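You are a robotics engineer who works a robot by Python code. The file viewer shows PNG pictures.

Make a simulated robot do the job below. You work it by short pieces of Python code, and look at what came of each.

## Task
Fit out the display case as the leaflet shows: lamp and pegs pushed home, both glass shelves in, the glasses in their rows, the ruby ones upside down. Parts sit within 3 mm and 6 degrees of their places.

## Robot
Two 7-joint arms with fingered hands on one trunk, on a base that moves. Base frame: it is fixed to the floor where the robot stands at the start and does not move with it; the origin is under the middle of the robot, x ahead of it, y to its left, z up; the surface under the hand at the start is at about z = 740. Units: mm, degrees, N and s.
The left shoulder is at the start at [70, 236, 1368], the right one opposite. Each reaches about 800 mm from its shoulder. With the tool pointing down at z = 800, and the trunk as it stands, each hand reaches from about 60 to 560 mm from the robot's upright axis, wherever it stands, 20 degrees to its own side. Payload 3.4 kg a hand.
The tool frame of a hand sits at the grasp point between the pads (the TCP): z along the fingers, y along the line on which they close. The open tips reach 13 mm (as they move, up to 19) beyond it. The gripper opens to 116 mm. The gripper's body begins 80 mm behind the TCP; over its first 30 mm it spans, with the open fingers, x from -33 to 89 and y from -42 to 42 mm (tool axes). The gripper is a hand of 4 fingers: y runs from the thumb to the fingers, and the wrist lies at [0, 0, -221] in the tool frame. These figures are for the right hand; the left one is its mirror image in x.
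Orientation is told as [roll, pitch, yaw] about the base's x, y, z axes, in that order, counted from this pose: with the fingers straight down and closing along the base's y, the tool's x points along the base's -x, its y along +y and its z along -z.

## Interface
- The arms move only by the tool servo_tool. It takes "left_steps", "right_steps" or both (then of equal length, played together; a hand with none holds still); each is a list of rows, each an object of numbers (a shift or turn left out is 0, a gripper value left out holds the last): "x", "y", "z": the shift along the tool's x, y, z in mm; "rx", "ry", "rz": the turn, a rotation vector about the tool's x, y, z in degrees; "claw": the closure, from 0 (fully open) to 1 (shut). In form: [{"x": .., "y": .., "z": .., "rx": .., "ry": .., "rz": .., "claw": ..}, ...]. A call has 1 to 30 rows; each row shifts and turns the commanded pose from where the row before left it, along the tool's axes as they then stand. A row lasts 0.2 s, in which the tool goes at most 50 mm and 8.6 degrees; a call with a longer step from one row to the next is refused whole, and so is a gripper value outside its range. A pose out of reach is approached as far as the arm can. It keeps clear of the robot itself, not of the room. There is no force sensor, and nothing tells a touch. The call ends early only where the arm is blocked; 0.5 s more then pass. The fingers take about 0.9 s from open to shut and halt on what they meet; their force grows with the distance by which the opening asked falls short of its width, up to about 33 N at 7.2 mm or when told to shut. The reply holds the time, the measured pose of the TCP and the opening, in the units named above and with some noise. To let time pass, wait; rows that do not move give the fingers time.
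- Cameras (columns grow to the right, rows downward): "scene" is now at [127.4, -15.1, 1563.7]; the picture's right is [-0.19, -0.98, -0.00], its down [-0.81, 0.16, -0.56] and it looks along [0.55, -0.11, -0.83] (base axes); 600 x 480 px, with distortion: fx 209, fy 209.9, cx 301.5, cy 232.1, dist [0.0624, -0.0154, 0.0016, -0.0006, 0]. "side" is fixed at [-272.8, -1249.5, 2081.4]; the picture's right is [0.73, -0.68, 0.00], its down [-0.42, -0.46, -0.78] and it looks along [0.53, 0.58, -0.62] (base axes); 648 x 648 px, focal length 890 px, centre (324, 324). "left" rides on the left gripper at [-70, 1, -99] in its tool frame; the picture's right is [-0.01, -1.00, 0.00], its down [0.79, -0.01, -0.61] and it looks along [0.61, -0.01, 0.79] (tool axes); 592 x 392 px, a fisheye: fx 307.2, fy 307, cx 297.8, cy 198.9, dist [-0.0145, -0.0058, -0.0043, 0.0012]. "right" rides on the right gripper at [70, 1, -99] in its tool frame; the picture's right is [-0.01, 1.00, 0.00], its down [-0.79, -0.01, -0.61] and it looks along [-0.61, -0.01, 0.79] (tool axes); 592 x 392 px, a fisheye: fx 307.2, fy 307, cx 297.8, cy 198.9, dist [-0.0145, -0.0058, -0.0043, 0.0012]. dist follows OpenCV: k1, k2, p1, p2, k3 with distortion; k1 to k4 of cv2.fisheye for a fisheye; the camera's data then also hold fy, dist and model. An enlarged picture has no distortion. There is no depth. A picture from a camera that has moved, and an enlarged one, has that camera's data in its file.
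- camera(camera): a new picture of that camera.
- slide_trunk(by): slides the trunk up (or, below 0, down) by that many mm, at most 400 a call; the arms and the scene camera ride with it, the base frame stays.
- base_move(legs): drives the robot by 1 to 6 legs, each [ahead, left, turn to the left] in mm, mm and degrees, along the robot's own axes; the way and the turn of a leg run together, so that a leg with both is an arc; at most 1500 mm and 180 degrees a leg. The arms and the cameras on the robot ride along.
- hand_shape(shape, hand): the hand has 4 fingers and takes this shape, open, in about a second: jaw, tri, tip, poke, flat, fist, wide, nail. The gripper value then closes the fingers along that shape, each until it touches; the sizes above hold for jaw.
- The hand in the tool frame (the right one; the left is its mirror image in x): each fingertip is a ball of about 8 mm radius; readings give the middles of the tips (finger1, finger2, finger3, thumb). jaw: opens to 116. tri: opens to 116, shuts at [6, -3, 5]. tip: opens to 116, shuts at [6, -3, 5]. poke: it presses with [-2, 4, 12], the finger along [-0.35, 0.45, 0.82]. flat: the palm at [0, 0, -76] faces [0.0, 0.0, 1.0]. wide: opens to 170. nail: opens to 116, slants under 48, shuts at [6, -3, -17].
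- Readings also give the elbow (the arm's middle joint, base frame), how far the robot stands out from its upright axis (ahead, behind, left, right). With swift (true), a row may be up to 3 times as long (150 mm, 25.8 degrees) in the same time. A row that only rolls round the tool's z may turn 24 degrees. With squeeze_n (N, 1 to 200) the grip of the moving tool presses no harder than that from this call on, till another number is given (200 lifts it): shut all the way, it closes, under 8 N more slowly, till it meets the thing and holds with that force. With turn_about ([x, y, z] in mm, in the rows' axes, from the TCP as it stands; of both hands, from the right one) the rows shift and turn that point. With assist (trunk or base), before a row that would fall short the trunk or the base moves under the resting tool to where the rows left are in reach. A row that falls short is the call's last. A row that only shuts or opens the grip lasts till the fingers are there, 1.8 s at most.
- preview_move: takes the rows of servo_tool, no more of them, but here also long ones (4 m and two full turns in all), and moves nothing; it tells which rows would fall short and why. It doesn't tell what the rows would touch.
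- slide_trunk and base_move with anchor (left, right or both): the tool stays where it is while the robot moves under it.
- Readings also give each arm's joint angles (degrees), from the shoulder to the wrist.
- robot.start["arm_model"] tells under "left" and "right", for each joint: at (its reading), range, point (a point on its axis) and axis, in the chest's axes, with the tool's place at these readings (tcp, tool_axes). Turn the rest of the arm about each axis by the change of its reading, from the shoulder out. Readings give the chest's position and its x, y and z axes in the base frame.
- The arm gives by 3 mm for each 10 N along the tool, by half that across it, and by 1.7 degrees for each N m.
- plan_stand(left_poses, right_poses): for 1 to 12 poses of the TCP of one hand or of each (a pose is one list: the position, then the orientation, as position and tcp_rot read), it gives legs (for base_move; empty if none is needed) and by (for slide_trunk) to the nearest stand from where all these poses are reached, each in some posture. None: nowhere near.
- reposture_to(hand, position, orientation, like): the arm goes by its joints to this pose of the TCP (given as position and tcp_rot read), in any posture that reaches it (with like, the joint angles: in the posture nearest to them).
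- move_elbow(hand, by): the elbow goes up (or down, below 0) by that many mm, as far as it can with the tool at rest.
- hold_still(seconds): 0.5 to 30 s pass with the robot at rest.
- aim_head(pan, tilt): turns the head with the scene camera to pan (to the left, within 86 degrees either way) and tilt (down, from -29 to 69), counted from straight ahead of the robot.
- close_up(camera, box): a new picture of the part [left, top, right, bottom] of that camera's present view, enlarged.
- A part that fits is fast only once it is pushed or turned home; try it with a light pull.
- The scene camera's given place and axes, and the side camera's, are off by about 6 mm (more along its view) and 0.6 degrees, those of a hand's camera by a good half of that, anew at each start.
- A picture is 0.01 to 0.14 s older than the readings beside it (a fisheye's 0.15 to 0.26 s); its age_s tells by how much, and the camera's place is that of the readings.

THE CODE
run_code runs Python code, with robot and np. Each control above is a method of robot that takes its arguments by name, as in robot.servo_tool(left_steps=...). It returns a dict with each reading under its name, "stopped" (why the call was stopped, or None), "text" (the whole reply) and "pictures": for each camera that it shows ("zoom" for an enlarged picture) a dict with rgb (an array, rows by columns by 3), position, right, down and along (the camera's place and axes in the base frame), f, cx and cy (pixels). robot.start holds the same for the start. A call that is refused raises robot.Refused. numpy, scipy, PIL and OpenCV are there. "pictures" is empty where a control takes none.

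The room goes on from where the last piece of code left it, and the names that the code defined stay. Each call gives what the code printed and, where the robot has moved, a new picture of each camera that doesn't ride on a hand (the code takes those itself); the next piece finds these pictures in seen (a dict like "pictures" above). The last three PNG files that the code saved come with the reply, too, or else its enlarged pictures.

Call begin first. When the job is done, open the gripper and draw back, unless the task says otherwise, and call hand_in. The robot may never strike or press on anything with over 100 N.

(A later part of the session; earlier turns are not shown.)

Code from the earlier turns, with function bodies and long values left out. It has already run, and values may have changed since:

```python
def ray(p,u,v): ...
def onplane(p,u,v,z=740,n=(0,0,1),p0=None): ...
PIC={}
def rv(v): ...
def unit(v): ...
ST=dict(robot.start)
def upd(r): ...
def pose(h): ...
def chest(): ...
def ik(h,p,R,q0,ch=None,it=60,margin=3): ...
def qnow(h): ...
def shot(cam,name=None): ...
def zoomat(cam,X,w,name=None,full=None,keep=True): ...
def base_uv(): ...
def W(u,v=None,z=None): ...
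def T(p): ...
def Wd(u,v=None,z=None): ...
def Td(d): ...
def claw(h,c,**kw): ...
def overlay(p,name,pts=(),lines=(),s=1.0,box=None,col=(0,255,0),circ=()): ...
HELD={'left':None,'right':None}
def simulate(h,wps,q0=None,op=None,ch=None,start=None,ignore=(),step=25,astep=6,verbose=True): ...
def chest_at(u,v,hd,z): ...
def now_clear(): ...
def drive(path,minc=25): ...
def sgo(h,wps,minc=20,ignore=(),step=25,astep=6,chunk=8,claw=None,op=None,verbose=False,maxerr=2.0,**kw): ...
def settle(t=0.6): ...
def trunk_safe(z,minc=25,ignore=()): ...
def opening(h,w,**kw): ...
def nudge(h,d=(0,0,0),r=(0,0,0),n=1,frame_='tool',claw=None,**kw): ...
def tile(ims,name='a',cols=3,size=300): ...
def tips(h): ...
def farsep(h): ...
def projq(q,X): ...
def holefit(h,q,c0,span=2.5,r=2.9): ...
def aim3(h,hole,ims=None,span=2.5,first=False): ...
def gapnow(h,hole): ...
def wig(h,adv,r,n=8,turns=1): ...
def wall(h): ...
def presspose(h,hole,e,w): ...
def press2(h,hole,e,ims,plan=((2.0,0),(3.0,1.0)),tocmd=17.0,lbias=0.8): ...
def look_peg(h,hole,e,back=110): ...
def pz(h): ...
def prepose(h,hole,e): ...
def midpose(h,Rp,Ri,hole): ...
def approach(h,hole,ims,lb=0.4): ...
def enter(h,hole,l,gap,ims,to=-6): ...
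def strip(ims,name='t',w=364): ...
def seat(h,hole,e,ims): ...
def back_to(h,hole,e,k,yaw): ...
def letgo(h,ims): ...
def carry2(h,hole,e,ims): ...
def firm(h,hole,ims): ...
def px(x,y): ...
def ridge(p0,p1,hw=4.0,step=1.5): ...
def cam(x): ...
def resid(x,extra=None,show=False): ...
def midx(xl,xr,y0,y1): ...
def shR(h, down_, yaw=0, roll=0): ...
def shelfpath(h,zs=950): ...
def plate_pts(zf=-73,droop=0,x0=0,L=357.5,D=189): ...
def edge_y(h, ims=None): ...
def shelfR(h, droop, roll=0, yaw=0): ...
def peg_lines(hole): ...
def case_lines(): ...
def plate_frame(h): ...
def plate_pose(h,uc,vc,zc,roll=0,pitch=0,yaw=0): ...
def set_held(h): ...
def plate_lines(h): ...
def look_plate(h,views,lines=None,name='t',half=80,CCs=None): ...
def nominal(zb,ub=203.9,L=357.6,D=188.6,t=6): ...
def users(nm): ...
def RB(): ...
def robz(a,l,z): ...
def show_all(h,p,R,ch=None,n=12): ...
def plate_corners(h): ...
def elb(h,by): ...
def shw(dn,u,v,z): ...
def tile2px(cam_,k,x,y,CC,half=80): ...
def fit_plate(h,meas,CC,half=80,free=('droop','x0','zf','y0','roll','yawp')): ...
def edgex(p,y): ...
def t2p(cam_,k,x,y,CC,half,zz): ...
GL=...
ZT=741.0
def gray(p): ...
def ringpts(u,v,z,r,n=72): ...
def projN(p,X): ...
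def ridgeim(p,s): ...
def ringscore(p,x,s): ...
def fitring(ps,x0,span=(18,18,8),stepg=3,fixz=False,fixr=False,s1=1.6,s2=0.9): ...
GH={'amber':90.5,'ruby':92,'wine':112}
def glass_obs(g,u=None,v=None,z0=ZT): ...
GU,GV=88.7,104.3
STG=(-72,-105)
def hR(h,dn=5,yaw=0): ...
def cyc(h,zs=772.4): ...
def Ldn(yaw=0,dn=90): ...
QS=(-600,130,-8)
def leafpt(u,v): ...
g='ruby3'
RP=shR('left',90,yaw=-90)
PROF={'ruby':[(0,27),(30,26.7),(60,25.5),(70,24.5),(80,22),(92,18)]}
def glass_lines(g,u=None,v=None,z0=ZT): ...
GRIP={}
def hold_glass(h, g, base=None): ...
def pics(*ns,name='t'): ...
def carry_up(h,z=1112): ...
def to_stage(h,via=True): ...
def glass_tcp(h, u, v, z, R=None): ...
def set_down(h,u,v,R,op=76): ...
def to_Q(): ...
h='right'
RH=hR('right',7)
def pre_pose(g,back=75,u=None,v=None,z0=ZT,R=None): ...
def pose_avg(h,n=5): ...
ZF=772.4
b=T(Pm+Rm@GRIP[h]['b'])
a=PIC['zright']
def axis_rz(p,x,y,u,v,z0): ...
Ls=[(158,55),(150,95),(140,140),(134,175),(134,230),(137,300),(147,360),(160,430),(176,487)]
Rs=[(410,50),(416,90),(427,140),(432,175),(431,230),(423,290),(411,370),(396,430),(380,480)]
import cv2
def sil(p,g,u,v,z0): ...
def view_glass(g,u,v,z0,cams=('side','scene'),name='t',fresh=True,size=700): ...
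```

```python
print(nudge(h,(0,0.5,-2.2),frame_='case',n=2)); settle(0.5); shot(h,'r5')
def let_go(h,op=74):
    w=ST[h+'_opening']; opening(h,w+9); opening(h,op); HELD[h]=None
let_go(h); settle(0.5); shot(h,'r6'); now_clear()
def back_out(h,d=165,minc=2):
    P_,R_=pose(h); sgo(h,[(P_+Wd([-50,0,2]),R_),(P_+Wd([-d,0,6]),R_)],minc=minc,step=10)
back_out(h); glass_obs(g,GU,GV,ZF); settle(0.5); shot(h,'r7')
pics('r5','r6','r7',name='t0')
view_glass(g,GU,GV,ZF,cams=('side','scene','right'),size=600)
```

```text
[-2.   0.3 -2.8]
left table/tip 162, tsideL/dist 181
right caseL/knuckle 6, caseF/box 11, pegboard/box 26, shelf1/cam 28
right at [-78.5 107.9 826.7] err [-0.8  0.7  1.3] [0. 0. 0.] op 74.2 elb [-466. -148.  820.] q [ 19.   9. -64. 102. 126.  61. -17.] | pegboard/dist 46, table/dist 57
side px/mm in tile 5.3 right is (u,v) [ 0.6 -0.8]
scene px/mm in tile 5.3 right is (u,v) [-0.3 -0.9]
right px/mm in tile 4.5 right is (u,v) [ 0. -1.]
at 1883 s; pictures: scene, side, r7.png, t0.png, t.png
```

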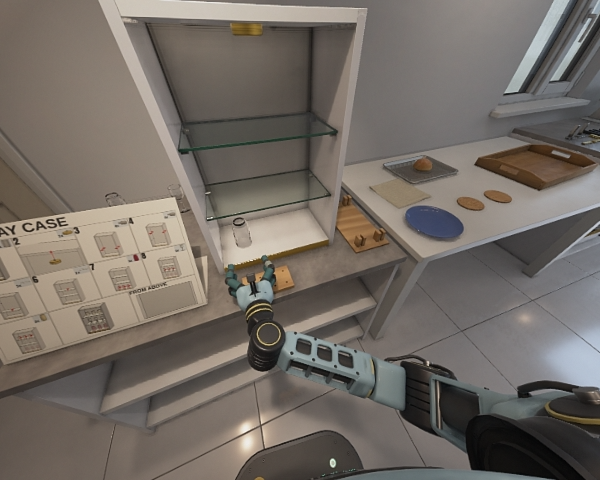

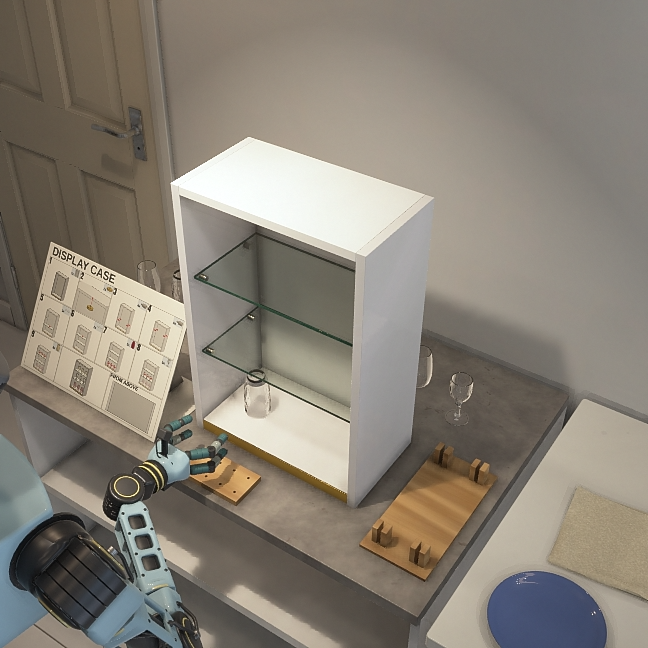

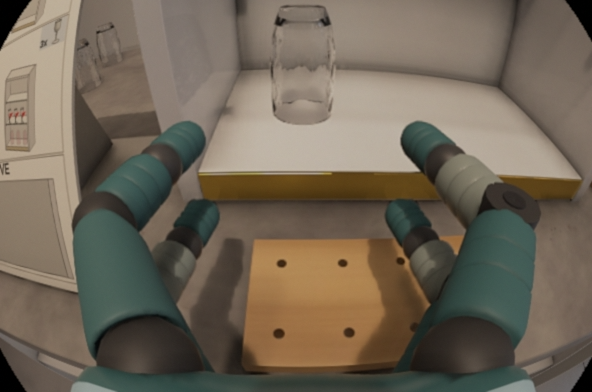

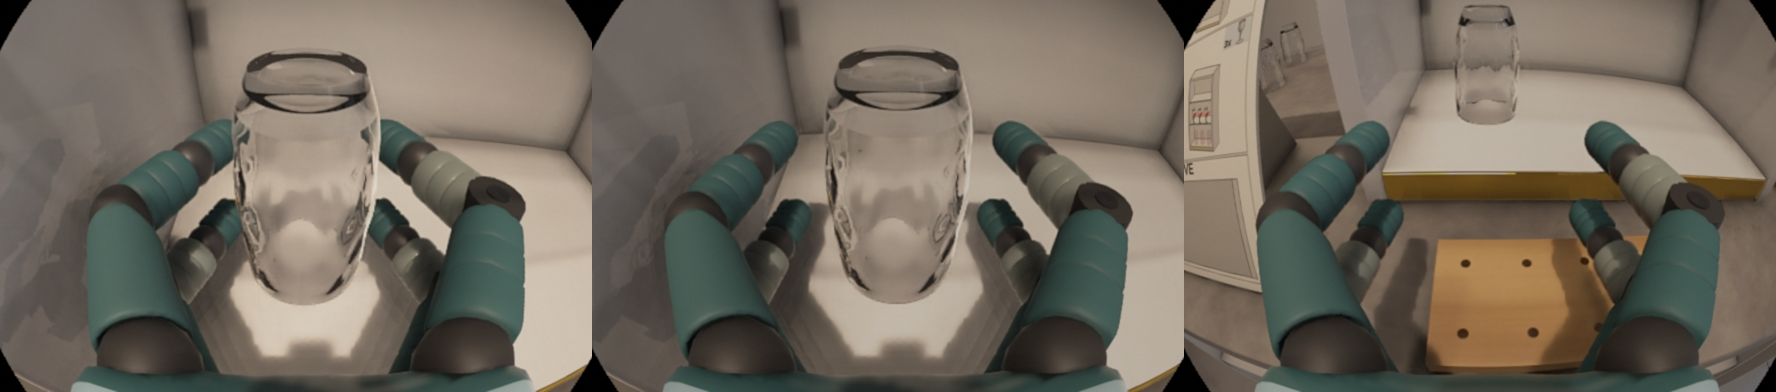

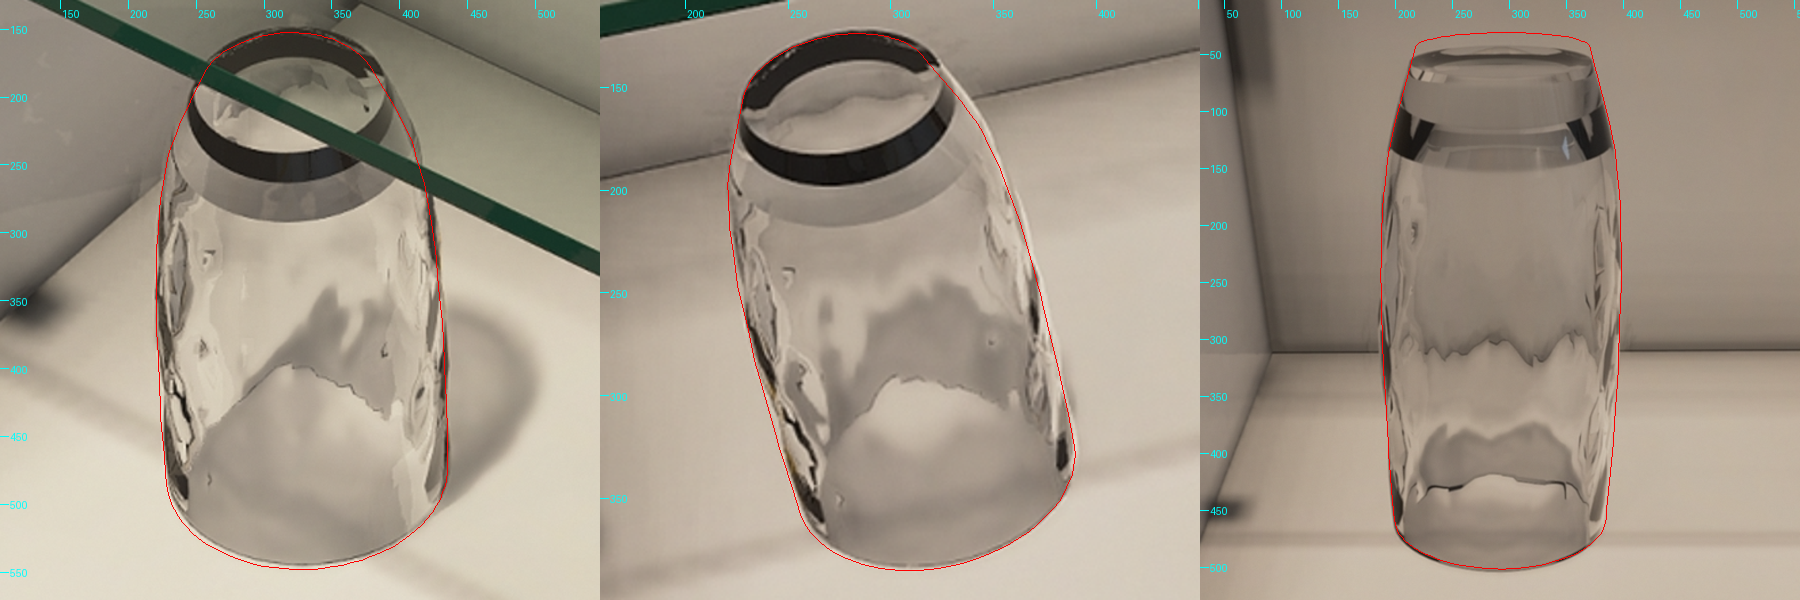

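```python
PLACED={'ruby3':(GU,GV,ZF)}
def retract_R():
    z=chest()[0][2]-270; P_,R_=pose('right'); t=T(P_)
    sgo('right',[(W(-110,t[1],t[2]),RH),(W(-170,-105,max(z,t[2]-10)),RH)],minc=15)
retract_R(); print(qnow('right').round(0))
h='left'; g='ruby1'
RP2=shR('left',90,yaw=-90)@rv([0,0,-80]); print('cam dir',Td(-RP2[:,0]))
for b4 in [(-412,640,-90,1230),(-412,640,-90,1270),(-412,580,-90,1250),(-412,700,-90,1230)]:
    print(b4); ch_=chest_at(*b4)
    q0,e=ik(h,W(*GL[g],b4[3]-320),RP,qnow(h),ch_); print(q0.round(0),e)
    simulate(h,[(W(*GL[g],b4[3]-330),RP2),(W(*GL[g],797),RP2)],q0=q0,ch=ch_,start=(W(*GL[g],b4[3]-320),RP),ignore=(g,))
```

```text
right at [-172.1 -104.4  817.6] err [-2.1  0.6  1.1] [-0.4  0.1 -0. ] op 74.2 elb [-578. -337.  913.] q [ -0.  59. -52. 132. 124.  54.   6.] | table/tip 55
[ -0.  59. -52. 132. 124.  54.   6.]
cam dir [-0.2 -1.   0. ]
(-412, 640, -90, 1230)
[-48.  52.  68.  71.  63. -94. -53.] 0.006543674656199891
  sim [314.2 510.  900. ] ikerr 0.0 dq 6 [-37.  49.  68.  70.  52. -98.  23.] elb [  48.  657. 1095.] | leaf/elbow 13, amberA/tip 63
  sim [314.2 510.  797. ] ikerr 0.0 dq 4 [-28.  47.  55.  56.  50. -83.  19.] elb [  42.  635. 1074.] | leaf/elbow -6, amberA/dist 36, table/tip 42, ruby2/knuckle 49
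(-412, 640, -90, 1270)
[-48.  52.  68.  71.  63. -94. -53.] 0.006543674656199891
  sim [314.2 510.  940. ] ikerr 0.0 dq 6 [-37.  49.  68.  70.  52. -98.  23.] elb [  48.  657. 1135.] | leaf/elbow 53
  sim [314.2 510.  797. ] ikerr 0.0 dq 6 [-22.  48.  49.  46.  49. -76.  15.] elb [  42.  615. 1108.] | leaf/elbow 27, amberA/dist 36, table/tip 42, ruby2/knuckle 49
(-412, 580, -90, 1250)
[-52.  46.  75.  73.  61. -95. -60.] 0.017252376249309562
  sim [314.2 510.  920. ] ikerr 0.0 dq 5 [ -40.   43.   77.   72.   49. -100.   16.] elb [  32.  621. 1108.] | leaf/elbow 29
  sim [314.2 510.  797. ] ikerr 0.0 dq 5 [-30.  42.  63.  53.  46. -81.  10.] elb [  28.  592. 1083.] | leaf/forearm 6, amberA/dist 36, table/tip 42, ruby2/knuckle 49
(-412, 700, -90, 1230)
[-43.  60.  59.  67.  65. -92. -47.] 0.015185271376047508
  sim [314.2 510.  900. ] ikerr 0.0 dq 6 [-33.  57.  57.  66.  57. -95.  30.] elb [  66.  687. 1112.] | leaf/elbow 32, amberA/tip 63
  sim [314.2 510.  797. ] ikerr 0.0 dq 4 [-21.  55.  40.  51.  56. -80.  25.] elb [  59.  661. 1089.] | leaf/elbow 5, amberA/dist 36, table/tip 42, ruby2/knuckle 49
at 1887 s; pictures: scene, side
```

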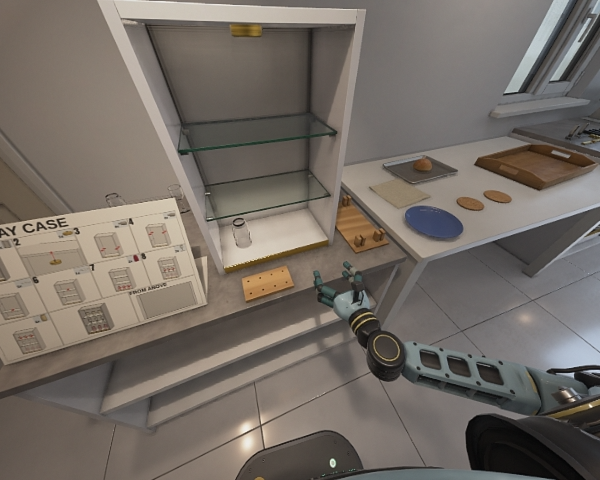

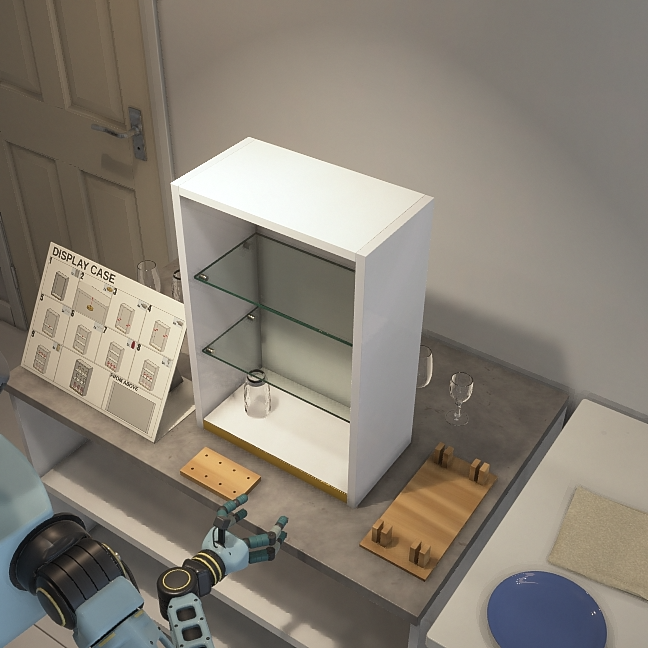

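```python
def to_P(u,v):
    drive([(-760,QS[1]+30,QS[2])],minc=20)
    trunk_safe(1425,minc=30)
    upd(robot.aim_head(pan=70,tilt=45))
    drive([(-900,350,-45),(-850,v,-90),(u-25,v,-90)],minc=20)
    drive([(u,v,-90)],minc=18)
to_P(-414,640)
opening(h,78)
sgo(h,[(W(*GL[g],1080),RP),(W(*GL[g],1030),RP2)],minc=30,verbose=True)
trunk_safe(1300,minc=30)
sgo(h,[(W(*GL[g],870),RP2)],minc=20,step=15)
settle(0.5); now_clear(); p=shot(h,'l3')
view_glass(g,*GL[g],ZT,cams=('left',),size=800)
```

```text
base path: table/rtip 53, pegboard/rtip 71, rack/rtip 113
base None [-760.7  161.    -7.6]
trunk: 
chest z 1422.6
base path: table/BASE 64, leaf/ltip 119
base None [-898.1  348.9  -45. ]
base None [-853.7  640.1  -89.7]
base None [-436.9  643.9  -89.8]
base path: table/BASE 39
base None [-414.4  636.1  -89.6]
  sim [ 314.2  510.  1080. ] ikerr 0.0 dq 5 [-47.  52.  64.  69.  63. -91. -53.] elb [  55.  671. 1312.] | 
  sim [ 314.2  510.  1030. ] ikerr 0.0 dq 5 [-32.  48.  60.  63.  51. -89.  21.] elb [  44.  648. 1276.] | 
left at [ 314.4  509.3 1030.5] err [ 0.1 -0.7  0.5] [ 0.1  0.2 -0. ] op 76.1 elb [  42.  644. 1275.] q [-32.  48.  60.  62.  50. -89.  20.] | 
trunk: ruby1/ltip 65, leaf/lelbow 70, amberA/ltip 78
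chest z 1300.5
left at [313.7 510.8 869.3] err [-0.6  0.8 -0.7] [-0.1  0.  -0. ] op 76.1 elb [  40.  633. 1145.] q [-28.  48.  55.  56.  50. -83.  18.] | ruby1/tip 28, amberA/tip 48
left ruby1/tip 28, amberA/tip 48, leaf/elbow 63, ruby2/tip 68
right 
left px/mm in tile 8.9 right is (u,v) [-1.   0.2]
at 1918 s; pictures: scene, side, l3.png, t.png
```

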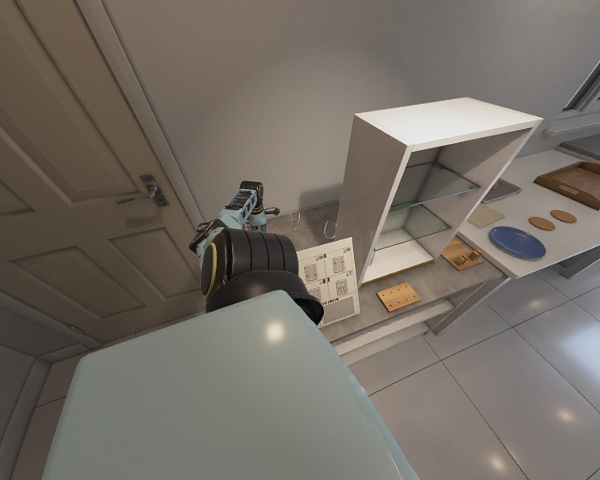

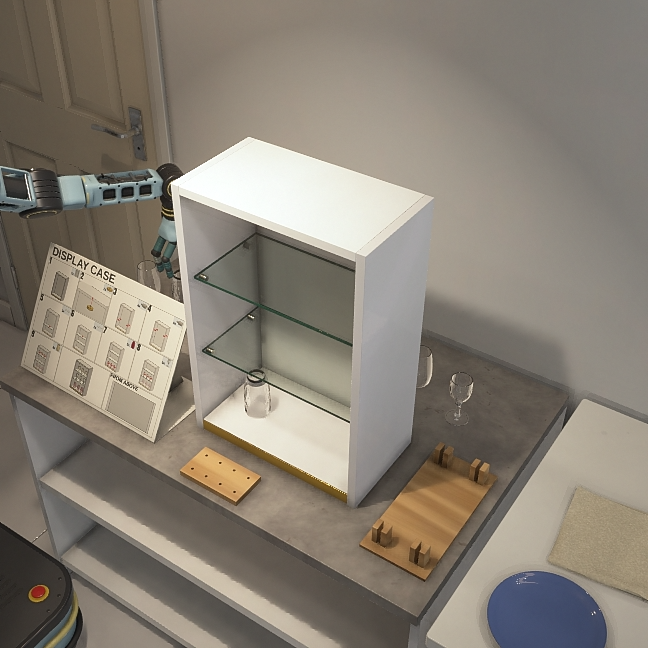

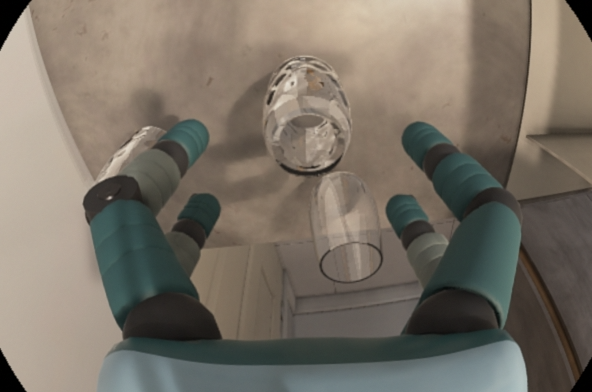

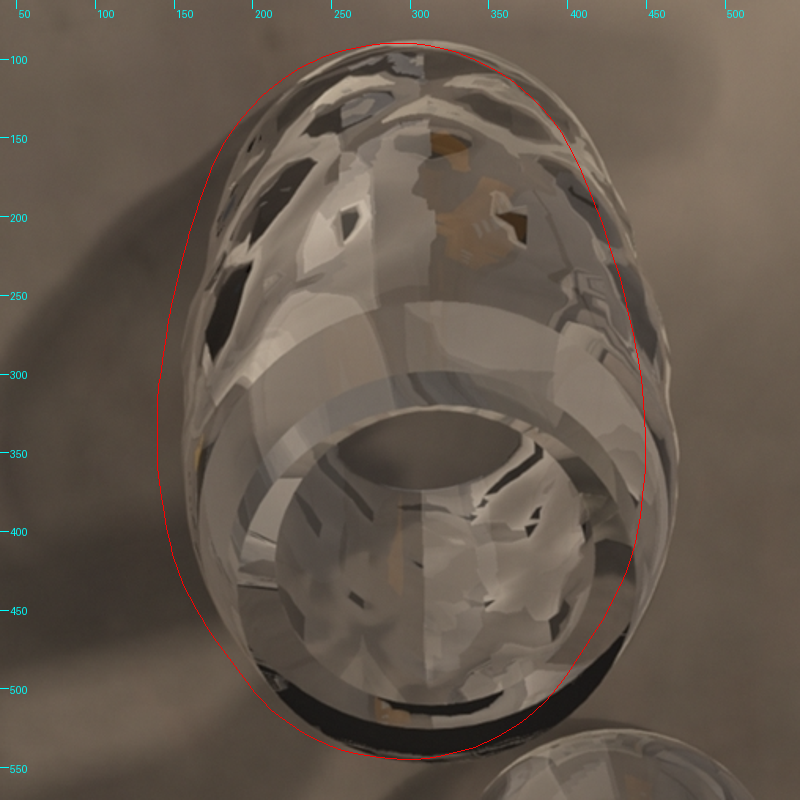

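```python
def shift_by_px(cam_,g,right_mm,down_mm=0):
    a=PIC['z'+cam_]; r_=unit(np.r_[Td(a['right'])[:2],0]); d_=unit(np.r_[Td(a['down'])[:2],0])
    GL[g]=[float(x) for x in np.array(GL[g])+right_mm*r_[:2]+down_mm*d_[:2]]; glass_obs(g); print(g,np.round(GL[g],1))
def pick_top(h,g,R,zt,sq=8,pre=56):
    sgo(h,[(W(*GL[g],zt+45),R),(W(*GL[g],zt),R)],minc=12,step=10,ignore=(g,))
    settle(0.5); shot(h,'l4')
    opening(h,pre,squeeze_n=sq); claw(h,1,squeeze_n=sq); settle(0.5)
    print(T(pose(h)[0]),tips(h).round(1).tolist(),ST[h+'_opening']); shot(h,'l5')
    hold_glass(h,g); P_,R_=pose(h)
    sgo(h,[(P_+[0,0,16],R)],minc=-3,step=4)
    sgo(h,[(P_+[0,0,60],R)],minc=10,step=12)
    settle(0.5); shot(h,'l6'); print(ST[h+'_opening']); pics('l4','l5','l6')
shift_by_px('left',g,2.9,0)
pick_top(h,g,RP2,797)
```

```text
ruby1 [311.4 510.4]
left at [311.6 510.8 798. ] err [0.3 0.4 1. ] [0.  0.  0.1] op 76.1 elb [  39.  591. 1136.] q [-15.  49.  45.  36.  48. -71.  11.] | amberA/dist 37, table/tip 42, ruby2/knuckle 51
[311.4 510.4 797.8] [[-18.9, 26.1, 4.0], [19.8, 26.5, 4.3], [19.0, -26.0, 5.4], [-19.5, -24.7, 3.7]] 36.8
left at [311.1 508.6 813.5] err [-0.3 -1.9 -0.3] [ 0.1 -0.  -0. ] op 36.6 elb [  37.  605. 1140.] q [-19.  48.  47.  42.  48. -74.  14.] | table/HELD 15, amberA/dist 37, leaf/forearm 54
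left at [312.1 513.5 858.4] err [0.7 3.  0.6] [ 0.1 -0.1 -0. ] op 36.6 elb [  36.  635. 1142.] q [-27.  47.  54.  55.  49. -82.  18.] | amberA/tip 40, table/HELD 60
36.6
at 1926 s; pictures: scene, side, l5.png, l6.png, t.png
```

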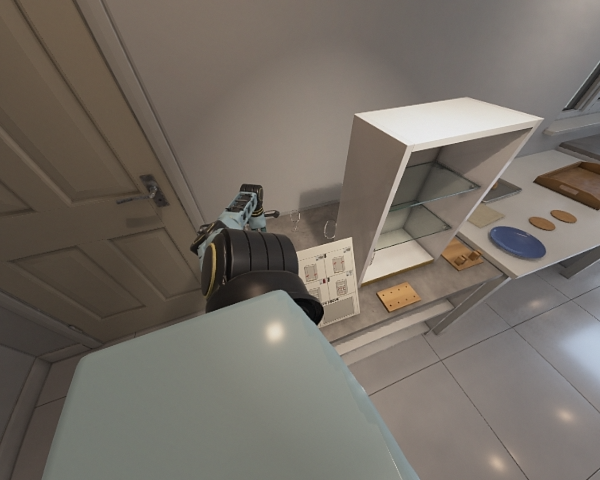

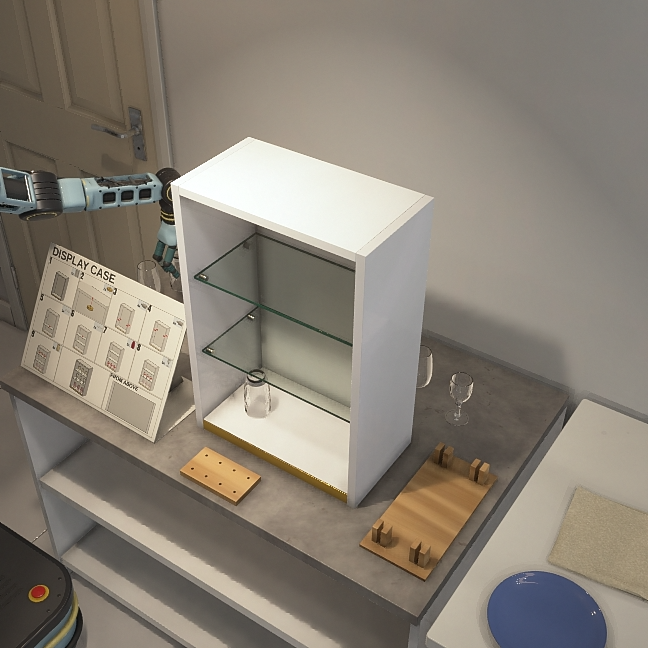

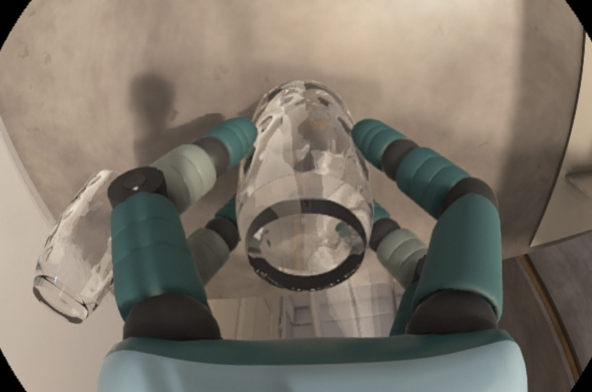

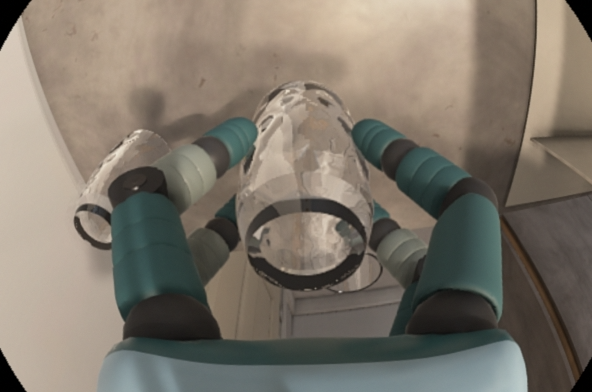

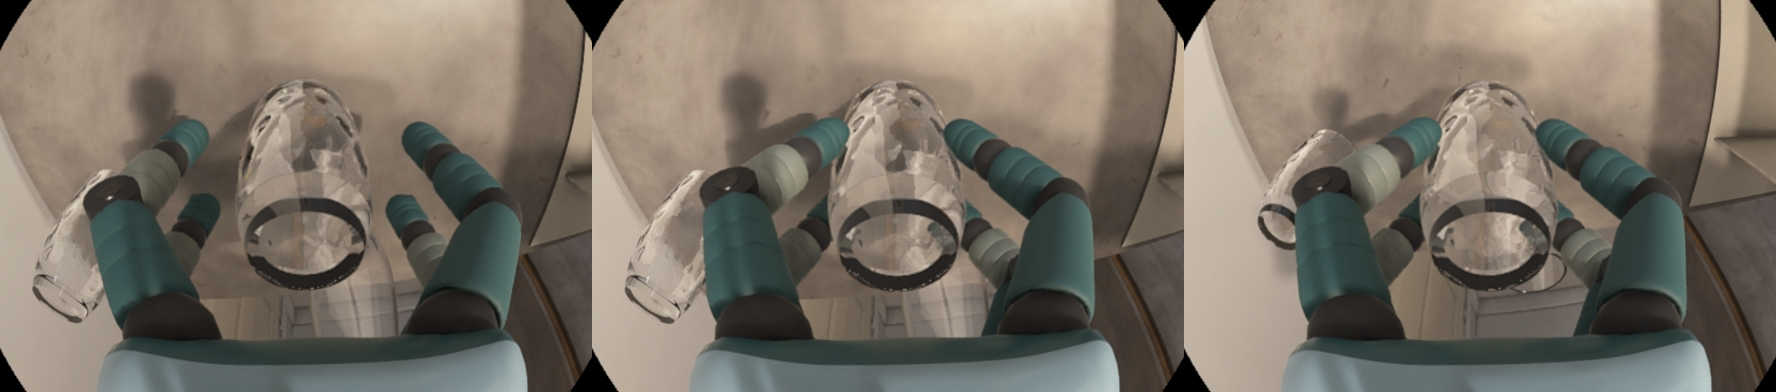

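```python
def std_carry(h='left'):
    trunk_safe(1425,minc=15); b=base_uv(); P_,R_=pose(h); t=T(P_)
    Rs=shR('left',90,yaw=b[2]); ax=Rs@GRIP[h]['ax']
    Rs=rv(np.degrees(np.cross(ax,[0,0,1.])))@Rs if abs(ax[2])>0.9 else R_
    tgt=robz(181,654,1112)
    sgo(h,[(W(t[0],t[1],1090),R_),(tgt,Rs)],minc=20,step=18,astep=5)
def lift_off(h):
    P_,R_=pose(h); sgo(h,[(P_+[0,0,85],R_)],minc=2,step=12); settle(0.5); shot(h,'d2'); pics('d0','d1','d2',name='t0')
std_carry(); to_stage(h); set_down(h,*STG,RP); lift_off(h)
to_Q(); drive([QS],minc=20); trunk_safe(1075,minc=20)
view_glass(g,*GL[g],ZT,size=700)
```

```text
trunk: amberA/ltip 40, table/lHELD 60, leaf/lelbow 60, ruby2/ldist 78
chest z 1425.0
left at [ 240.2  460.2 1113.7] err [-0.5  1.1  1.7] [-0.1  0.2  0.2] op 36.6 elb [  36.  685. 1307.] q [-48.  47.  65.  92.  63. -98. -36.] | 
base path: caseT/lwrist 35, table/BASE 38, leaf/lHELD 47, caseR/lknuckle 55, shelf2/ldist 68, pegRfu/ldist 82
base None [-802.2  637.5  -89.9]
base None [-804.4   70.8  -89.5]
base None [-738.2   68.   -89.2]
trunk: caseT/lwrist 38, table/lHELD 39, shelf1/lbox 45, shelf2/lbox 45
chest z 1151.8
left at [ -72.7 -106.1  810.2] err [-0.7 -1.1  0.4] [0.2 0.2 0.1] op 36.6 elb [-283.  115. 1028.] q [-46.  48.  60.  87.  62. -94. -39.] | table/HELD 11, shelf1/box 34, caseF/HELD 46
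left at [ -70.3 -105.1  797.3] err [ 1.7 -0.1  0.2] [-0.3 -0.1 -0. ] op 37.1 elb [-284.  115. 1025.] q [-46.  47.  59.  86.  62. -92. -40.] | table/HELD -2, shelf1/box 39, caseF/HELD 43
base [ -70.1 -105.3  740.5]
left at [ -70.9 -104.6  881.3] err [-0.5  0.2 -0.7] [ 0.   0.1 -0. ] op 75.9 elb [-274.  111. 1042.] q [ -48.   50.   71.   91.   64. -104.  -38.] | ruby1/tip 34, shelf2/wrist 41, shelf1/box 41
base path: ruby1/ltip 34, shelf2/lwrist 38, shelf1/lbox 40, caseR/lknuckle 41, pegRfl/lknuckle 64, pegRfu/lwrist 65
base None [-905.2   69.4  -90. ]
base None [-900.3  176.1   -8.1]
base None [-617.4  127.7   -7.6]
base path: ruby1/rtip 75, table/rtip 124, pegboard/rtip 127, rack/rtip 140
base None [-598.6  132.4   -8.1]
trunk: table/rtip 51, ruby1/rtip 67, pegboard/rtip 70
chest z 1077.2
side px/mm in tile 6.3 right is (u,v) [ 0.6 -0.8]
scene px/mm in tile 6.4 right is (u,v) [-0.3 -0.9]
at 1970 s; pictures: scene, side, d2.png, t0.png, t.png
```

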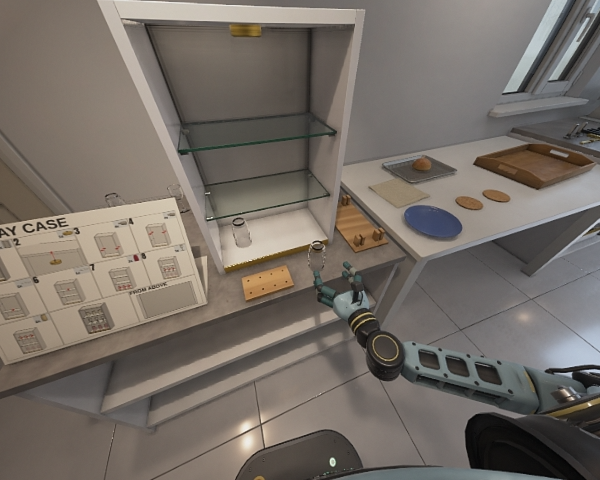

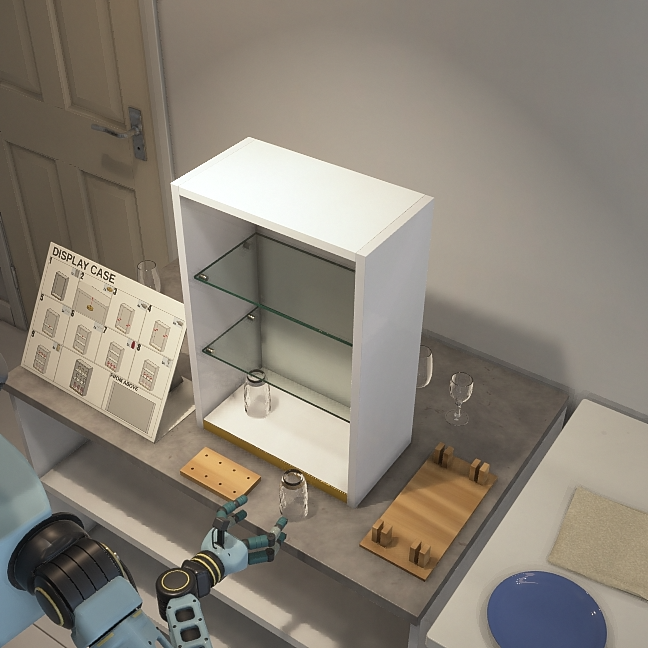

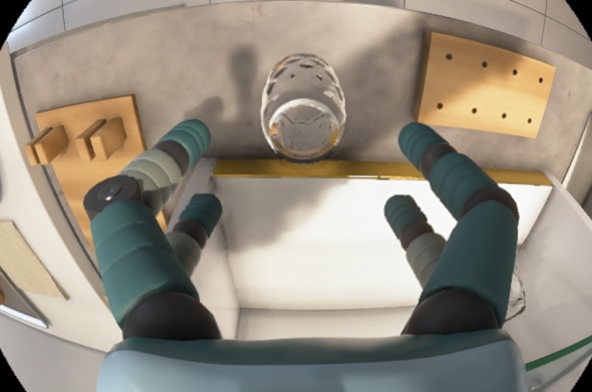

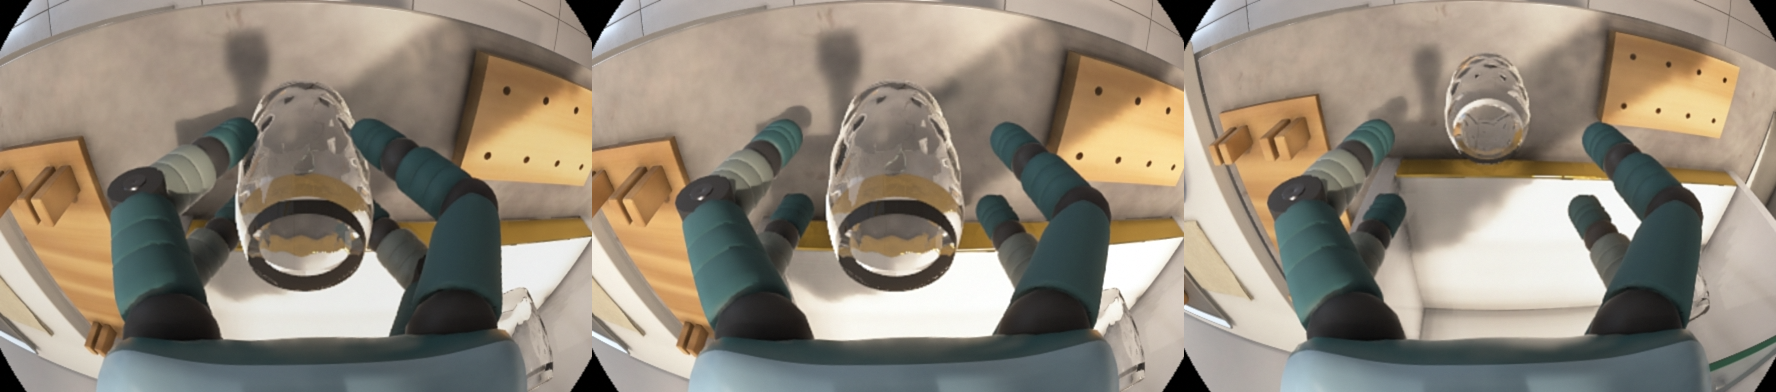

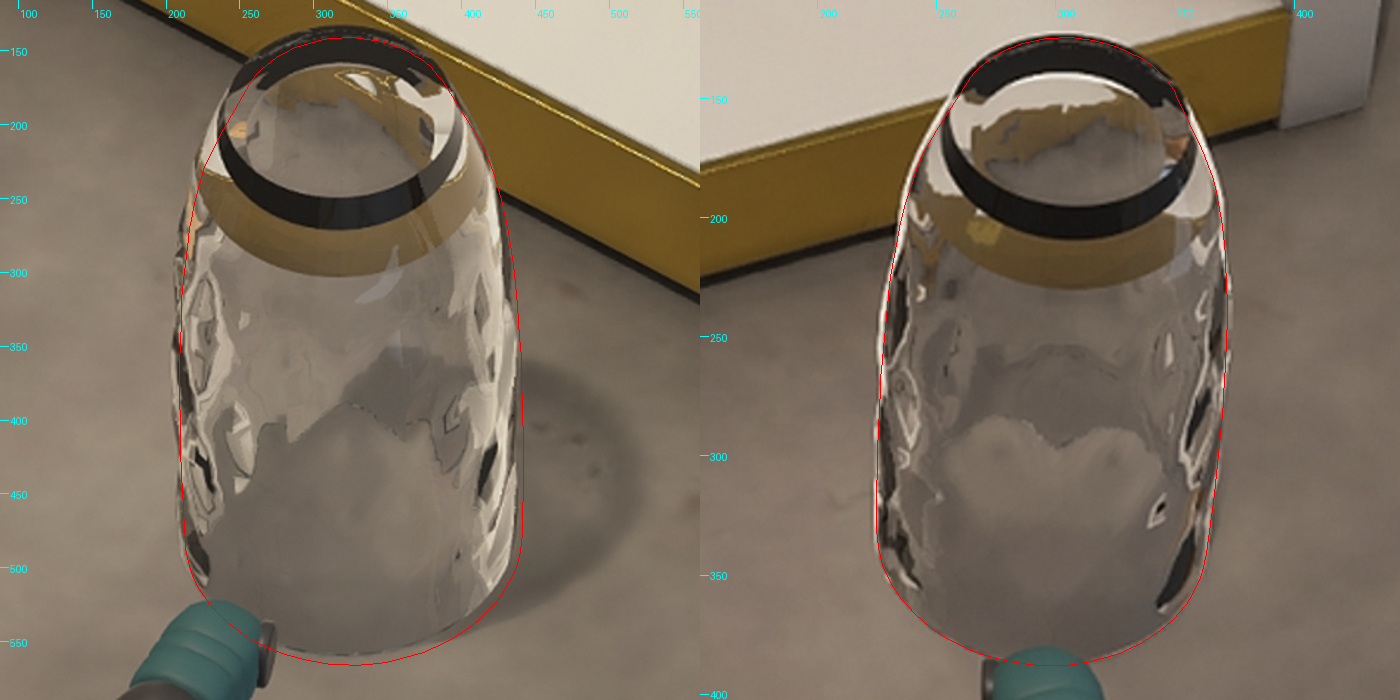

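```python
def solve_lat(side_mm,scene_mm):
    A=np.array([Td(PIC['zside']['right'])[:2],Td(PIC['zscene']['right'])[:2]]); return np.linalg.solve(A,[side_mm,scene_mm])
def grasp_h(g,R=None,sq=8,pre=64,op=80):
    h='right'; R=RH if R is None else R
    opening(h,op)
    sgo(h,[pre_pose(g,70,R=R)],minc=12,step=14)
    sgo(h,[pre_pose(g,30,R=R),pre_pose(g,0,R=R)],minc=5,step=8,ignore=(g,))
    settle(0.5); shot(h,'r2')
    opening(h,pre,squeeze_n=sq); claw(h,1,squeeze_n=sq); settle(0.5); shot(h,'r3')
    print(T(pose(h)[0]),tips(h).round(1).tolist(),ST[h+'_opening'])
    hold_glass(h,g); GRIP[h]['b'][1]=0.5*(GRIP[h]['b'][1]+tips(h)[:,1].mean()); print(GRIP[h])
    P_,R_=pose(h); sgo(h,[(P_+[0,0,14],R)],minc=-3,step=4)
def bring_in(v,z0,R=None,lift=7,bias=0):
    h='right'; R=RH if R is None else R
    g=GRIP[h]['g']; u0,v0=GL[g]
    sgo(h,[glass_tcp(h,u0,v0,ZF+12,R)],minc=5,step=12)
    if z0>ZF+1: trunk_safe(chest()[0][2]+z0-ZF,minc=15)
    wp=[glass_tcp(h,-60,v+bias,z0+12,R),glass_tcp(h,20,v+bias,z0+lift+2,R),glass_tcp(h,GU,v,z0+lift,R)]
    sgo(h,wp,minc=3,step=12); settle(0.5); shot(h,'r4')
    P_,R_=pose(h); b=T(P_+R_@GRIP[h]['b']); print('model base',b); return b
GL[g]=list(np.array(GL[g])+solve_lat(-1,-0.1)); glass_obs(g); print(GL[g])
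h='right'; grasp_h(g); b=bring_in(0,ZF,bias=-2)
pics('r2','r3','r4',name='t0'); view_glass(g,GU,0,b[2],size=880)
```

```text
[np.float64(-71.10869741032134), np.float64(-104.83449226145315)]
right at [-146.2 -104.5  788.7] err [-1.6  0.3 -0.7] [-0.1 -0.3  0.1] op 81.1 elb [-569. -318.  895.] q [  3.  53. -52. 122. 122.  49.   8.] | table/tip 19, pegboard/tip 45, ruby1/tip 46
right at [ -74.3 -105.6  789.3] err [ 0.3 -0.7 -0.1] [ 0.   0.2 -0.2] op 81.1 elb [-523. -298.  876.] q [ 13.  44. -52. 111. 131.  43.   2.] | table/tip 19, pegboard/knuckle 35
[ -73.3 -106.3  790.1] [[19.3, 29.8, 3.9], [-18.8, 33.3, 4.5], [-18.7, -31.7, 3.4], [19.2, -30.2, 3.4]] 46.7
{'g': 'ruby1', 'b': array([-48.4,  -0.6,   8.4]), 'ax': array([ 1. ,  0. , -0.1])}
right at [ -71.8 -105.7  804.3] err [1.5 0.6 0.2] [ 0.2 -0.1 -0.1] op 46.7 elb [-523. -300.  881.] q [ 14.  46. -51. 113. 133.  43.   1.] | table/HELD 13, caseF/HELD 42, pegboard/knuckle 47
right at [ -74.6 -104.8  831.8] err [-1.3  0.6 -1.7] [0.2 0.1 0. ] op 46.7 elb [-520. -312.  891.] q [ 16.  48. -50. 118. 140.  46.  -5.] | table/HELD 41, caseF/HELD 47
right at [ 86.5  -0.3 829.4] err [-0.   0.3  0.9] [-0.4  0.3  0.5] op 46.6 elb [-383. -176.  880.] q [ 40.  13. -56.  75. 142.  38. -11.] | caseF/HELD 8, shelf1/cam 19, ruby3/dist 25
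model base [ 88.2   0.1 780.3]
side px/mm in tile 7.8 right is (u,v) [ 0.6 -0.8]
scene px/mm in tile 7.6 right is (u,v) [-0.3 -0.9]
at 1986 s; pictures: scene, side, r4.png, t0.png, t.png
```

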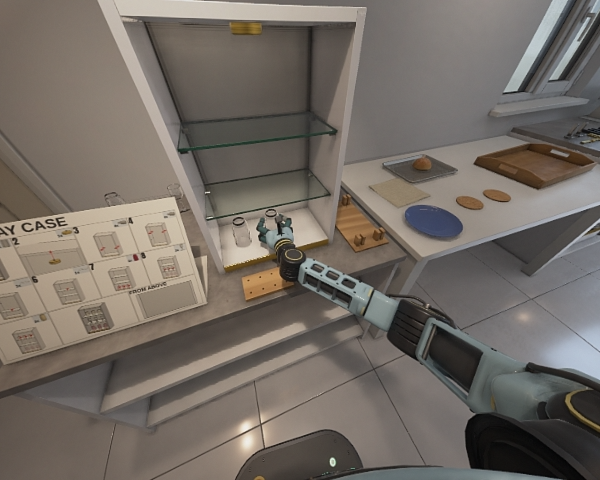

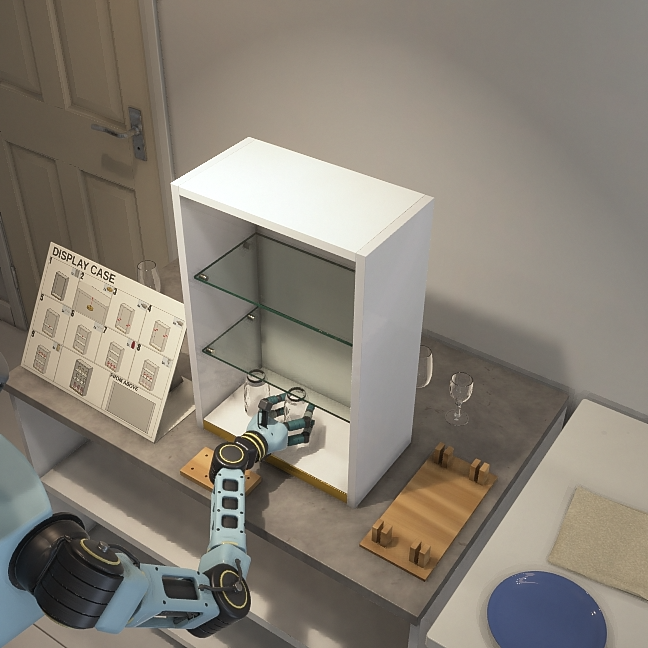

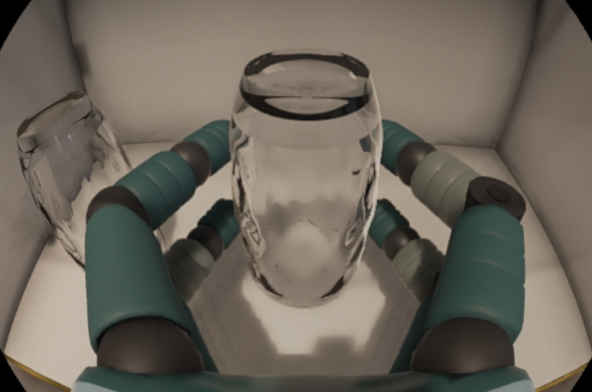

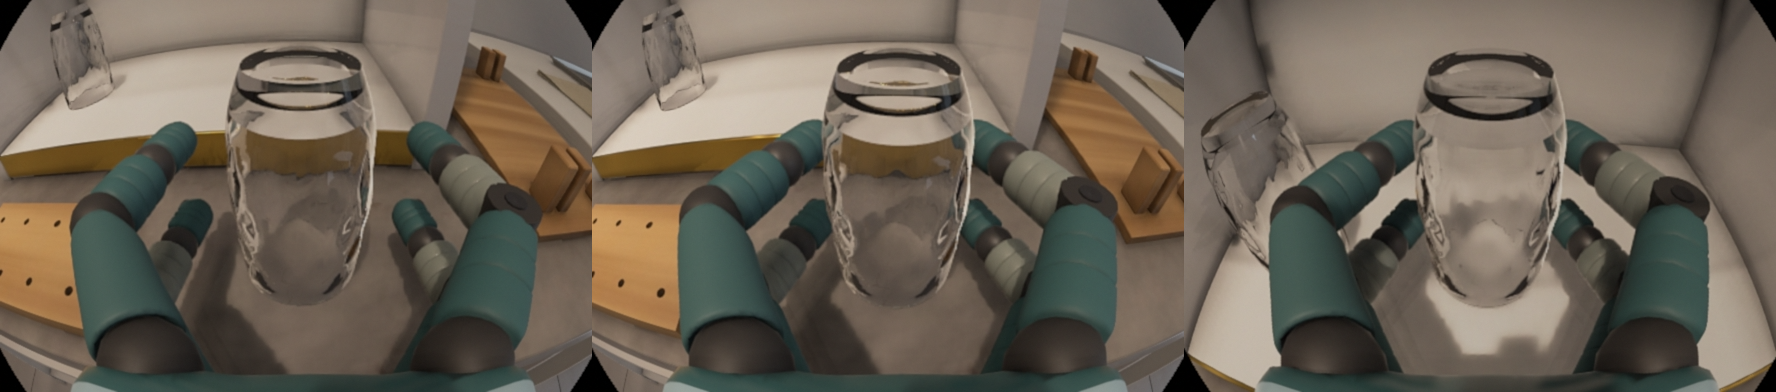

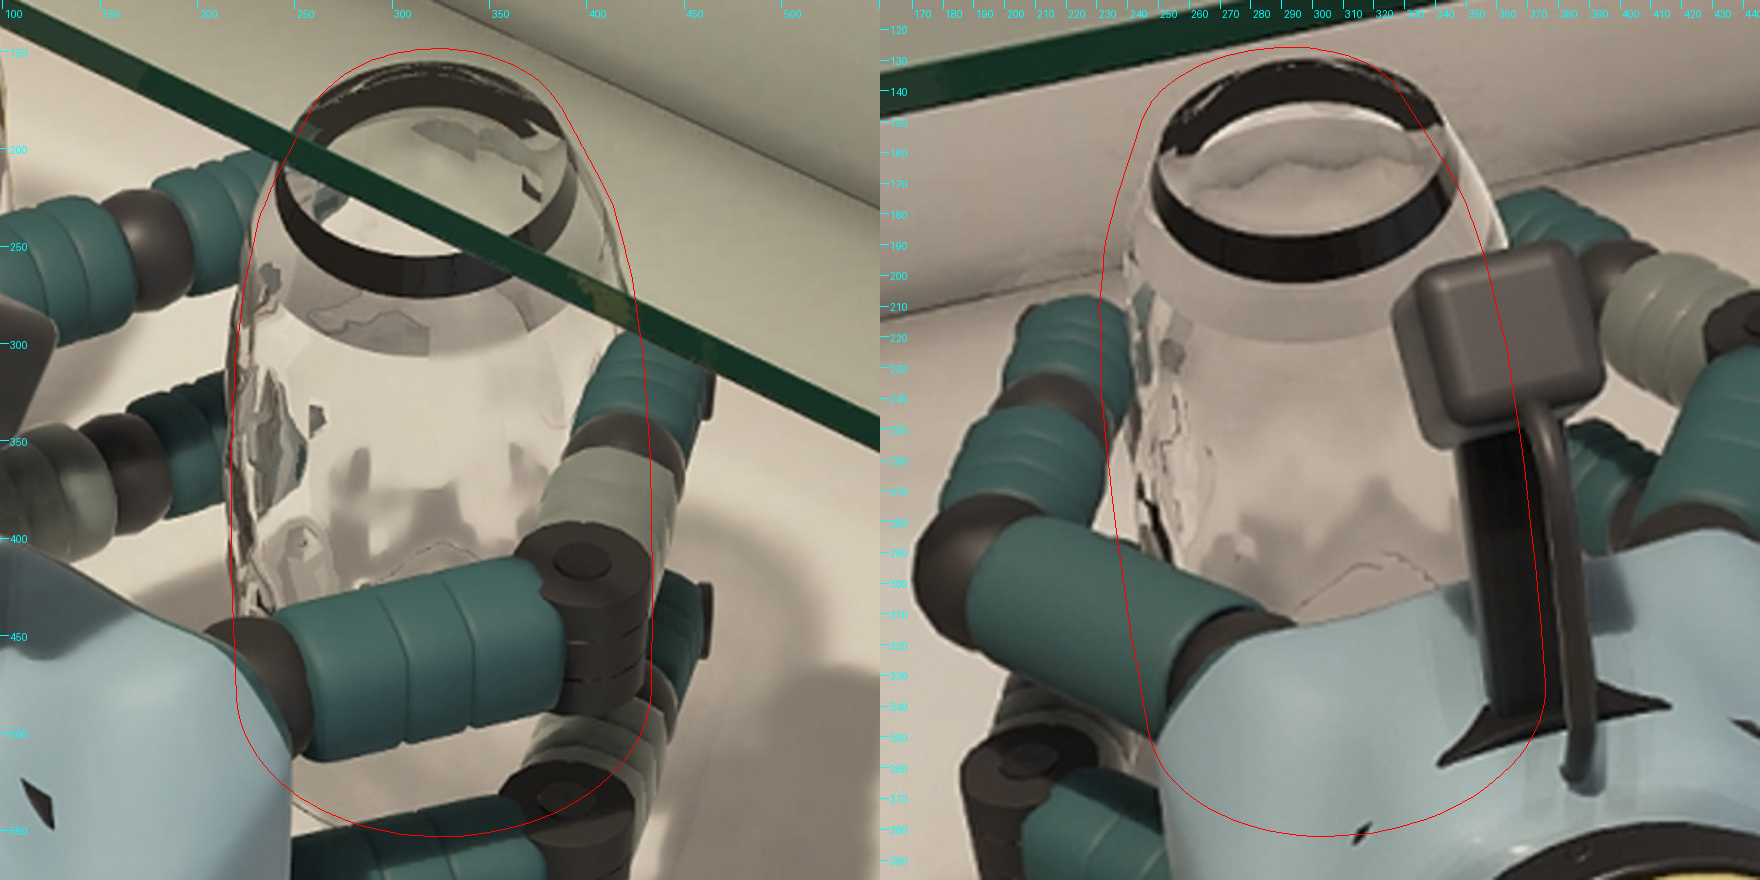

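```python
d=solve_lat(-0.65,2.9); print(d)
print(nudge(h,(-d[0],-d[1],-7),frame_='case',n=4)); settle(0.5)
view_glass(g,GU,0,ZF+2,size=880)
```

```text
[-3.7 -1.7]
[ 3.7  1.5 -8.9]
side px/mm in tile 7.8 right is (u,v) [ 0.6 -0.8]
scene px/mm in tile 7.6 right is (u,v) [-0.3 -0.9]
at 1988 s; pictures: scene, side, t.png
```

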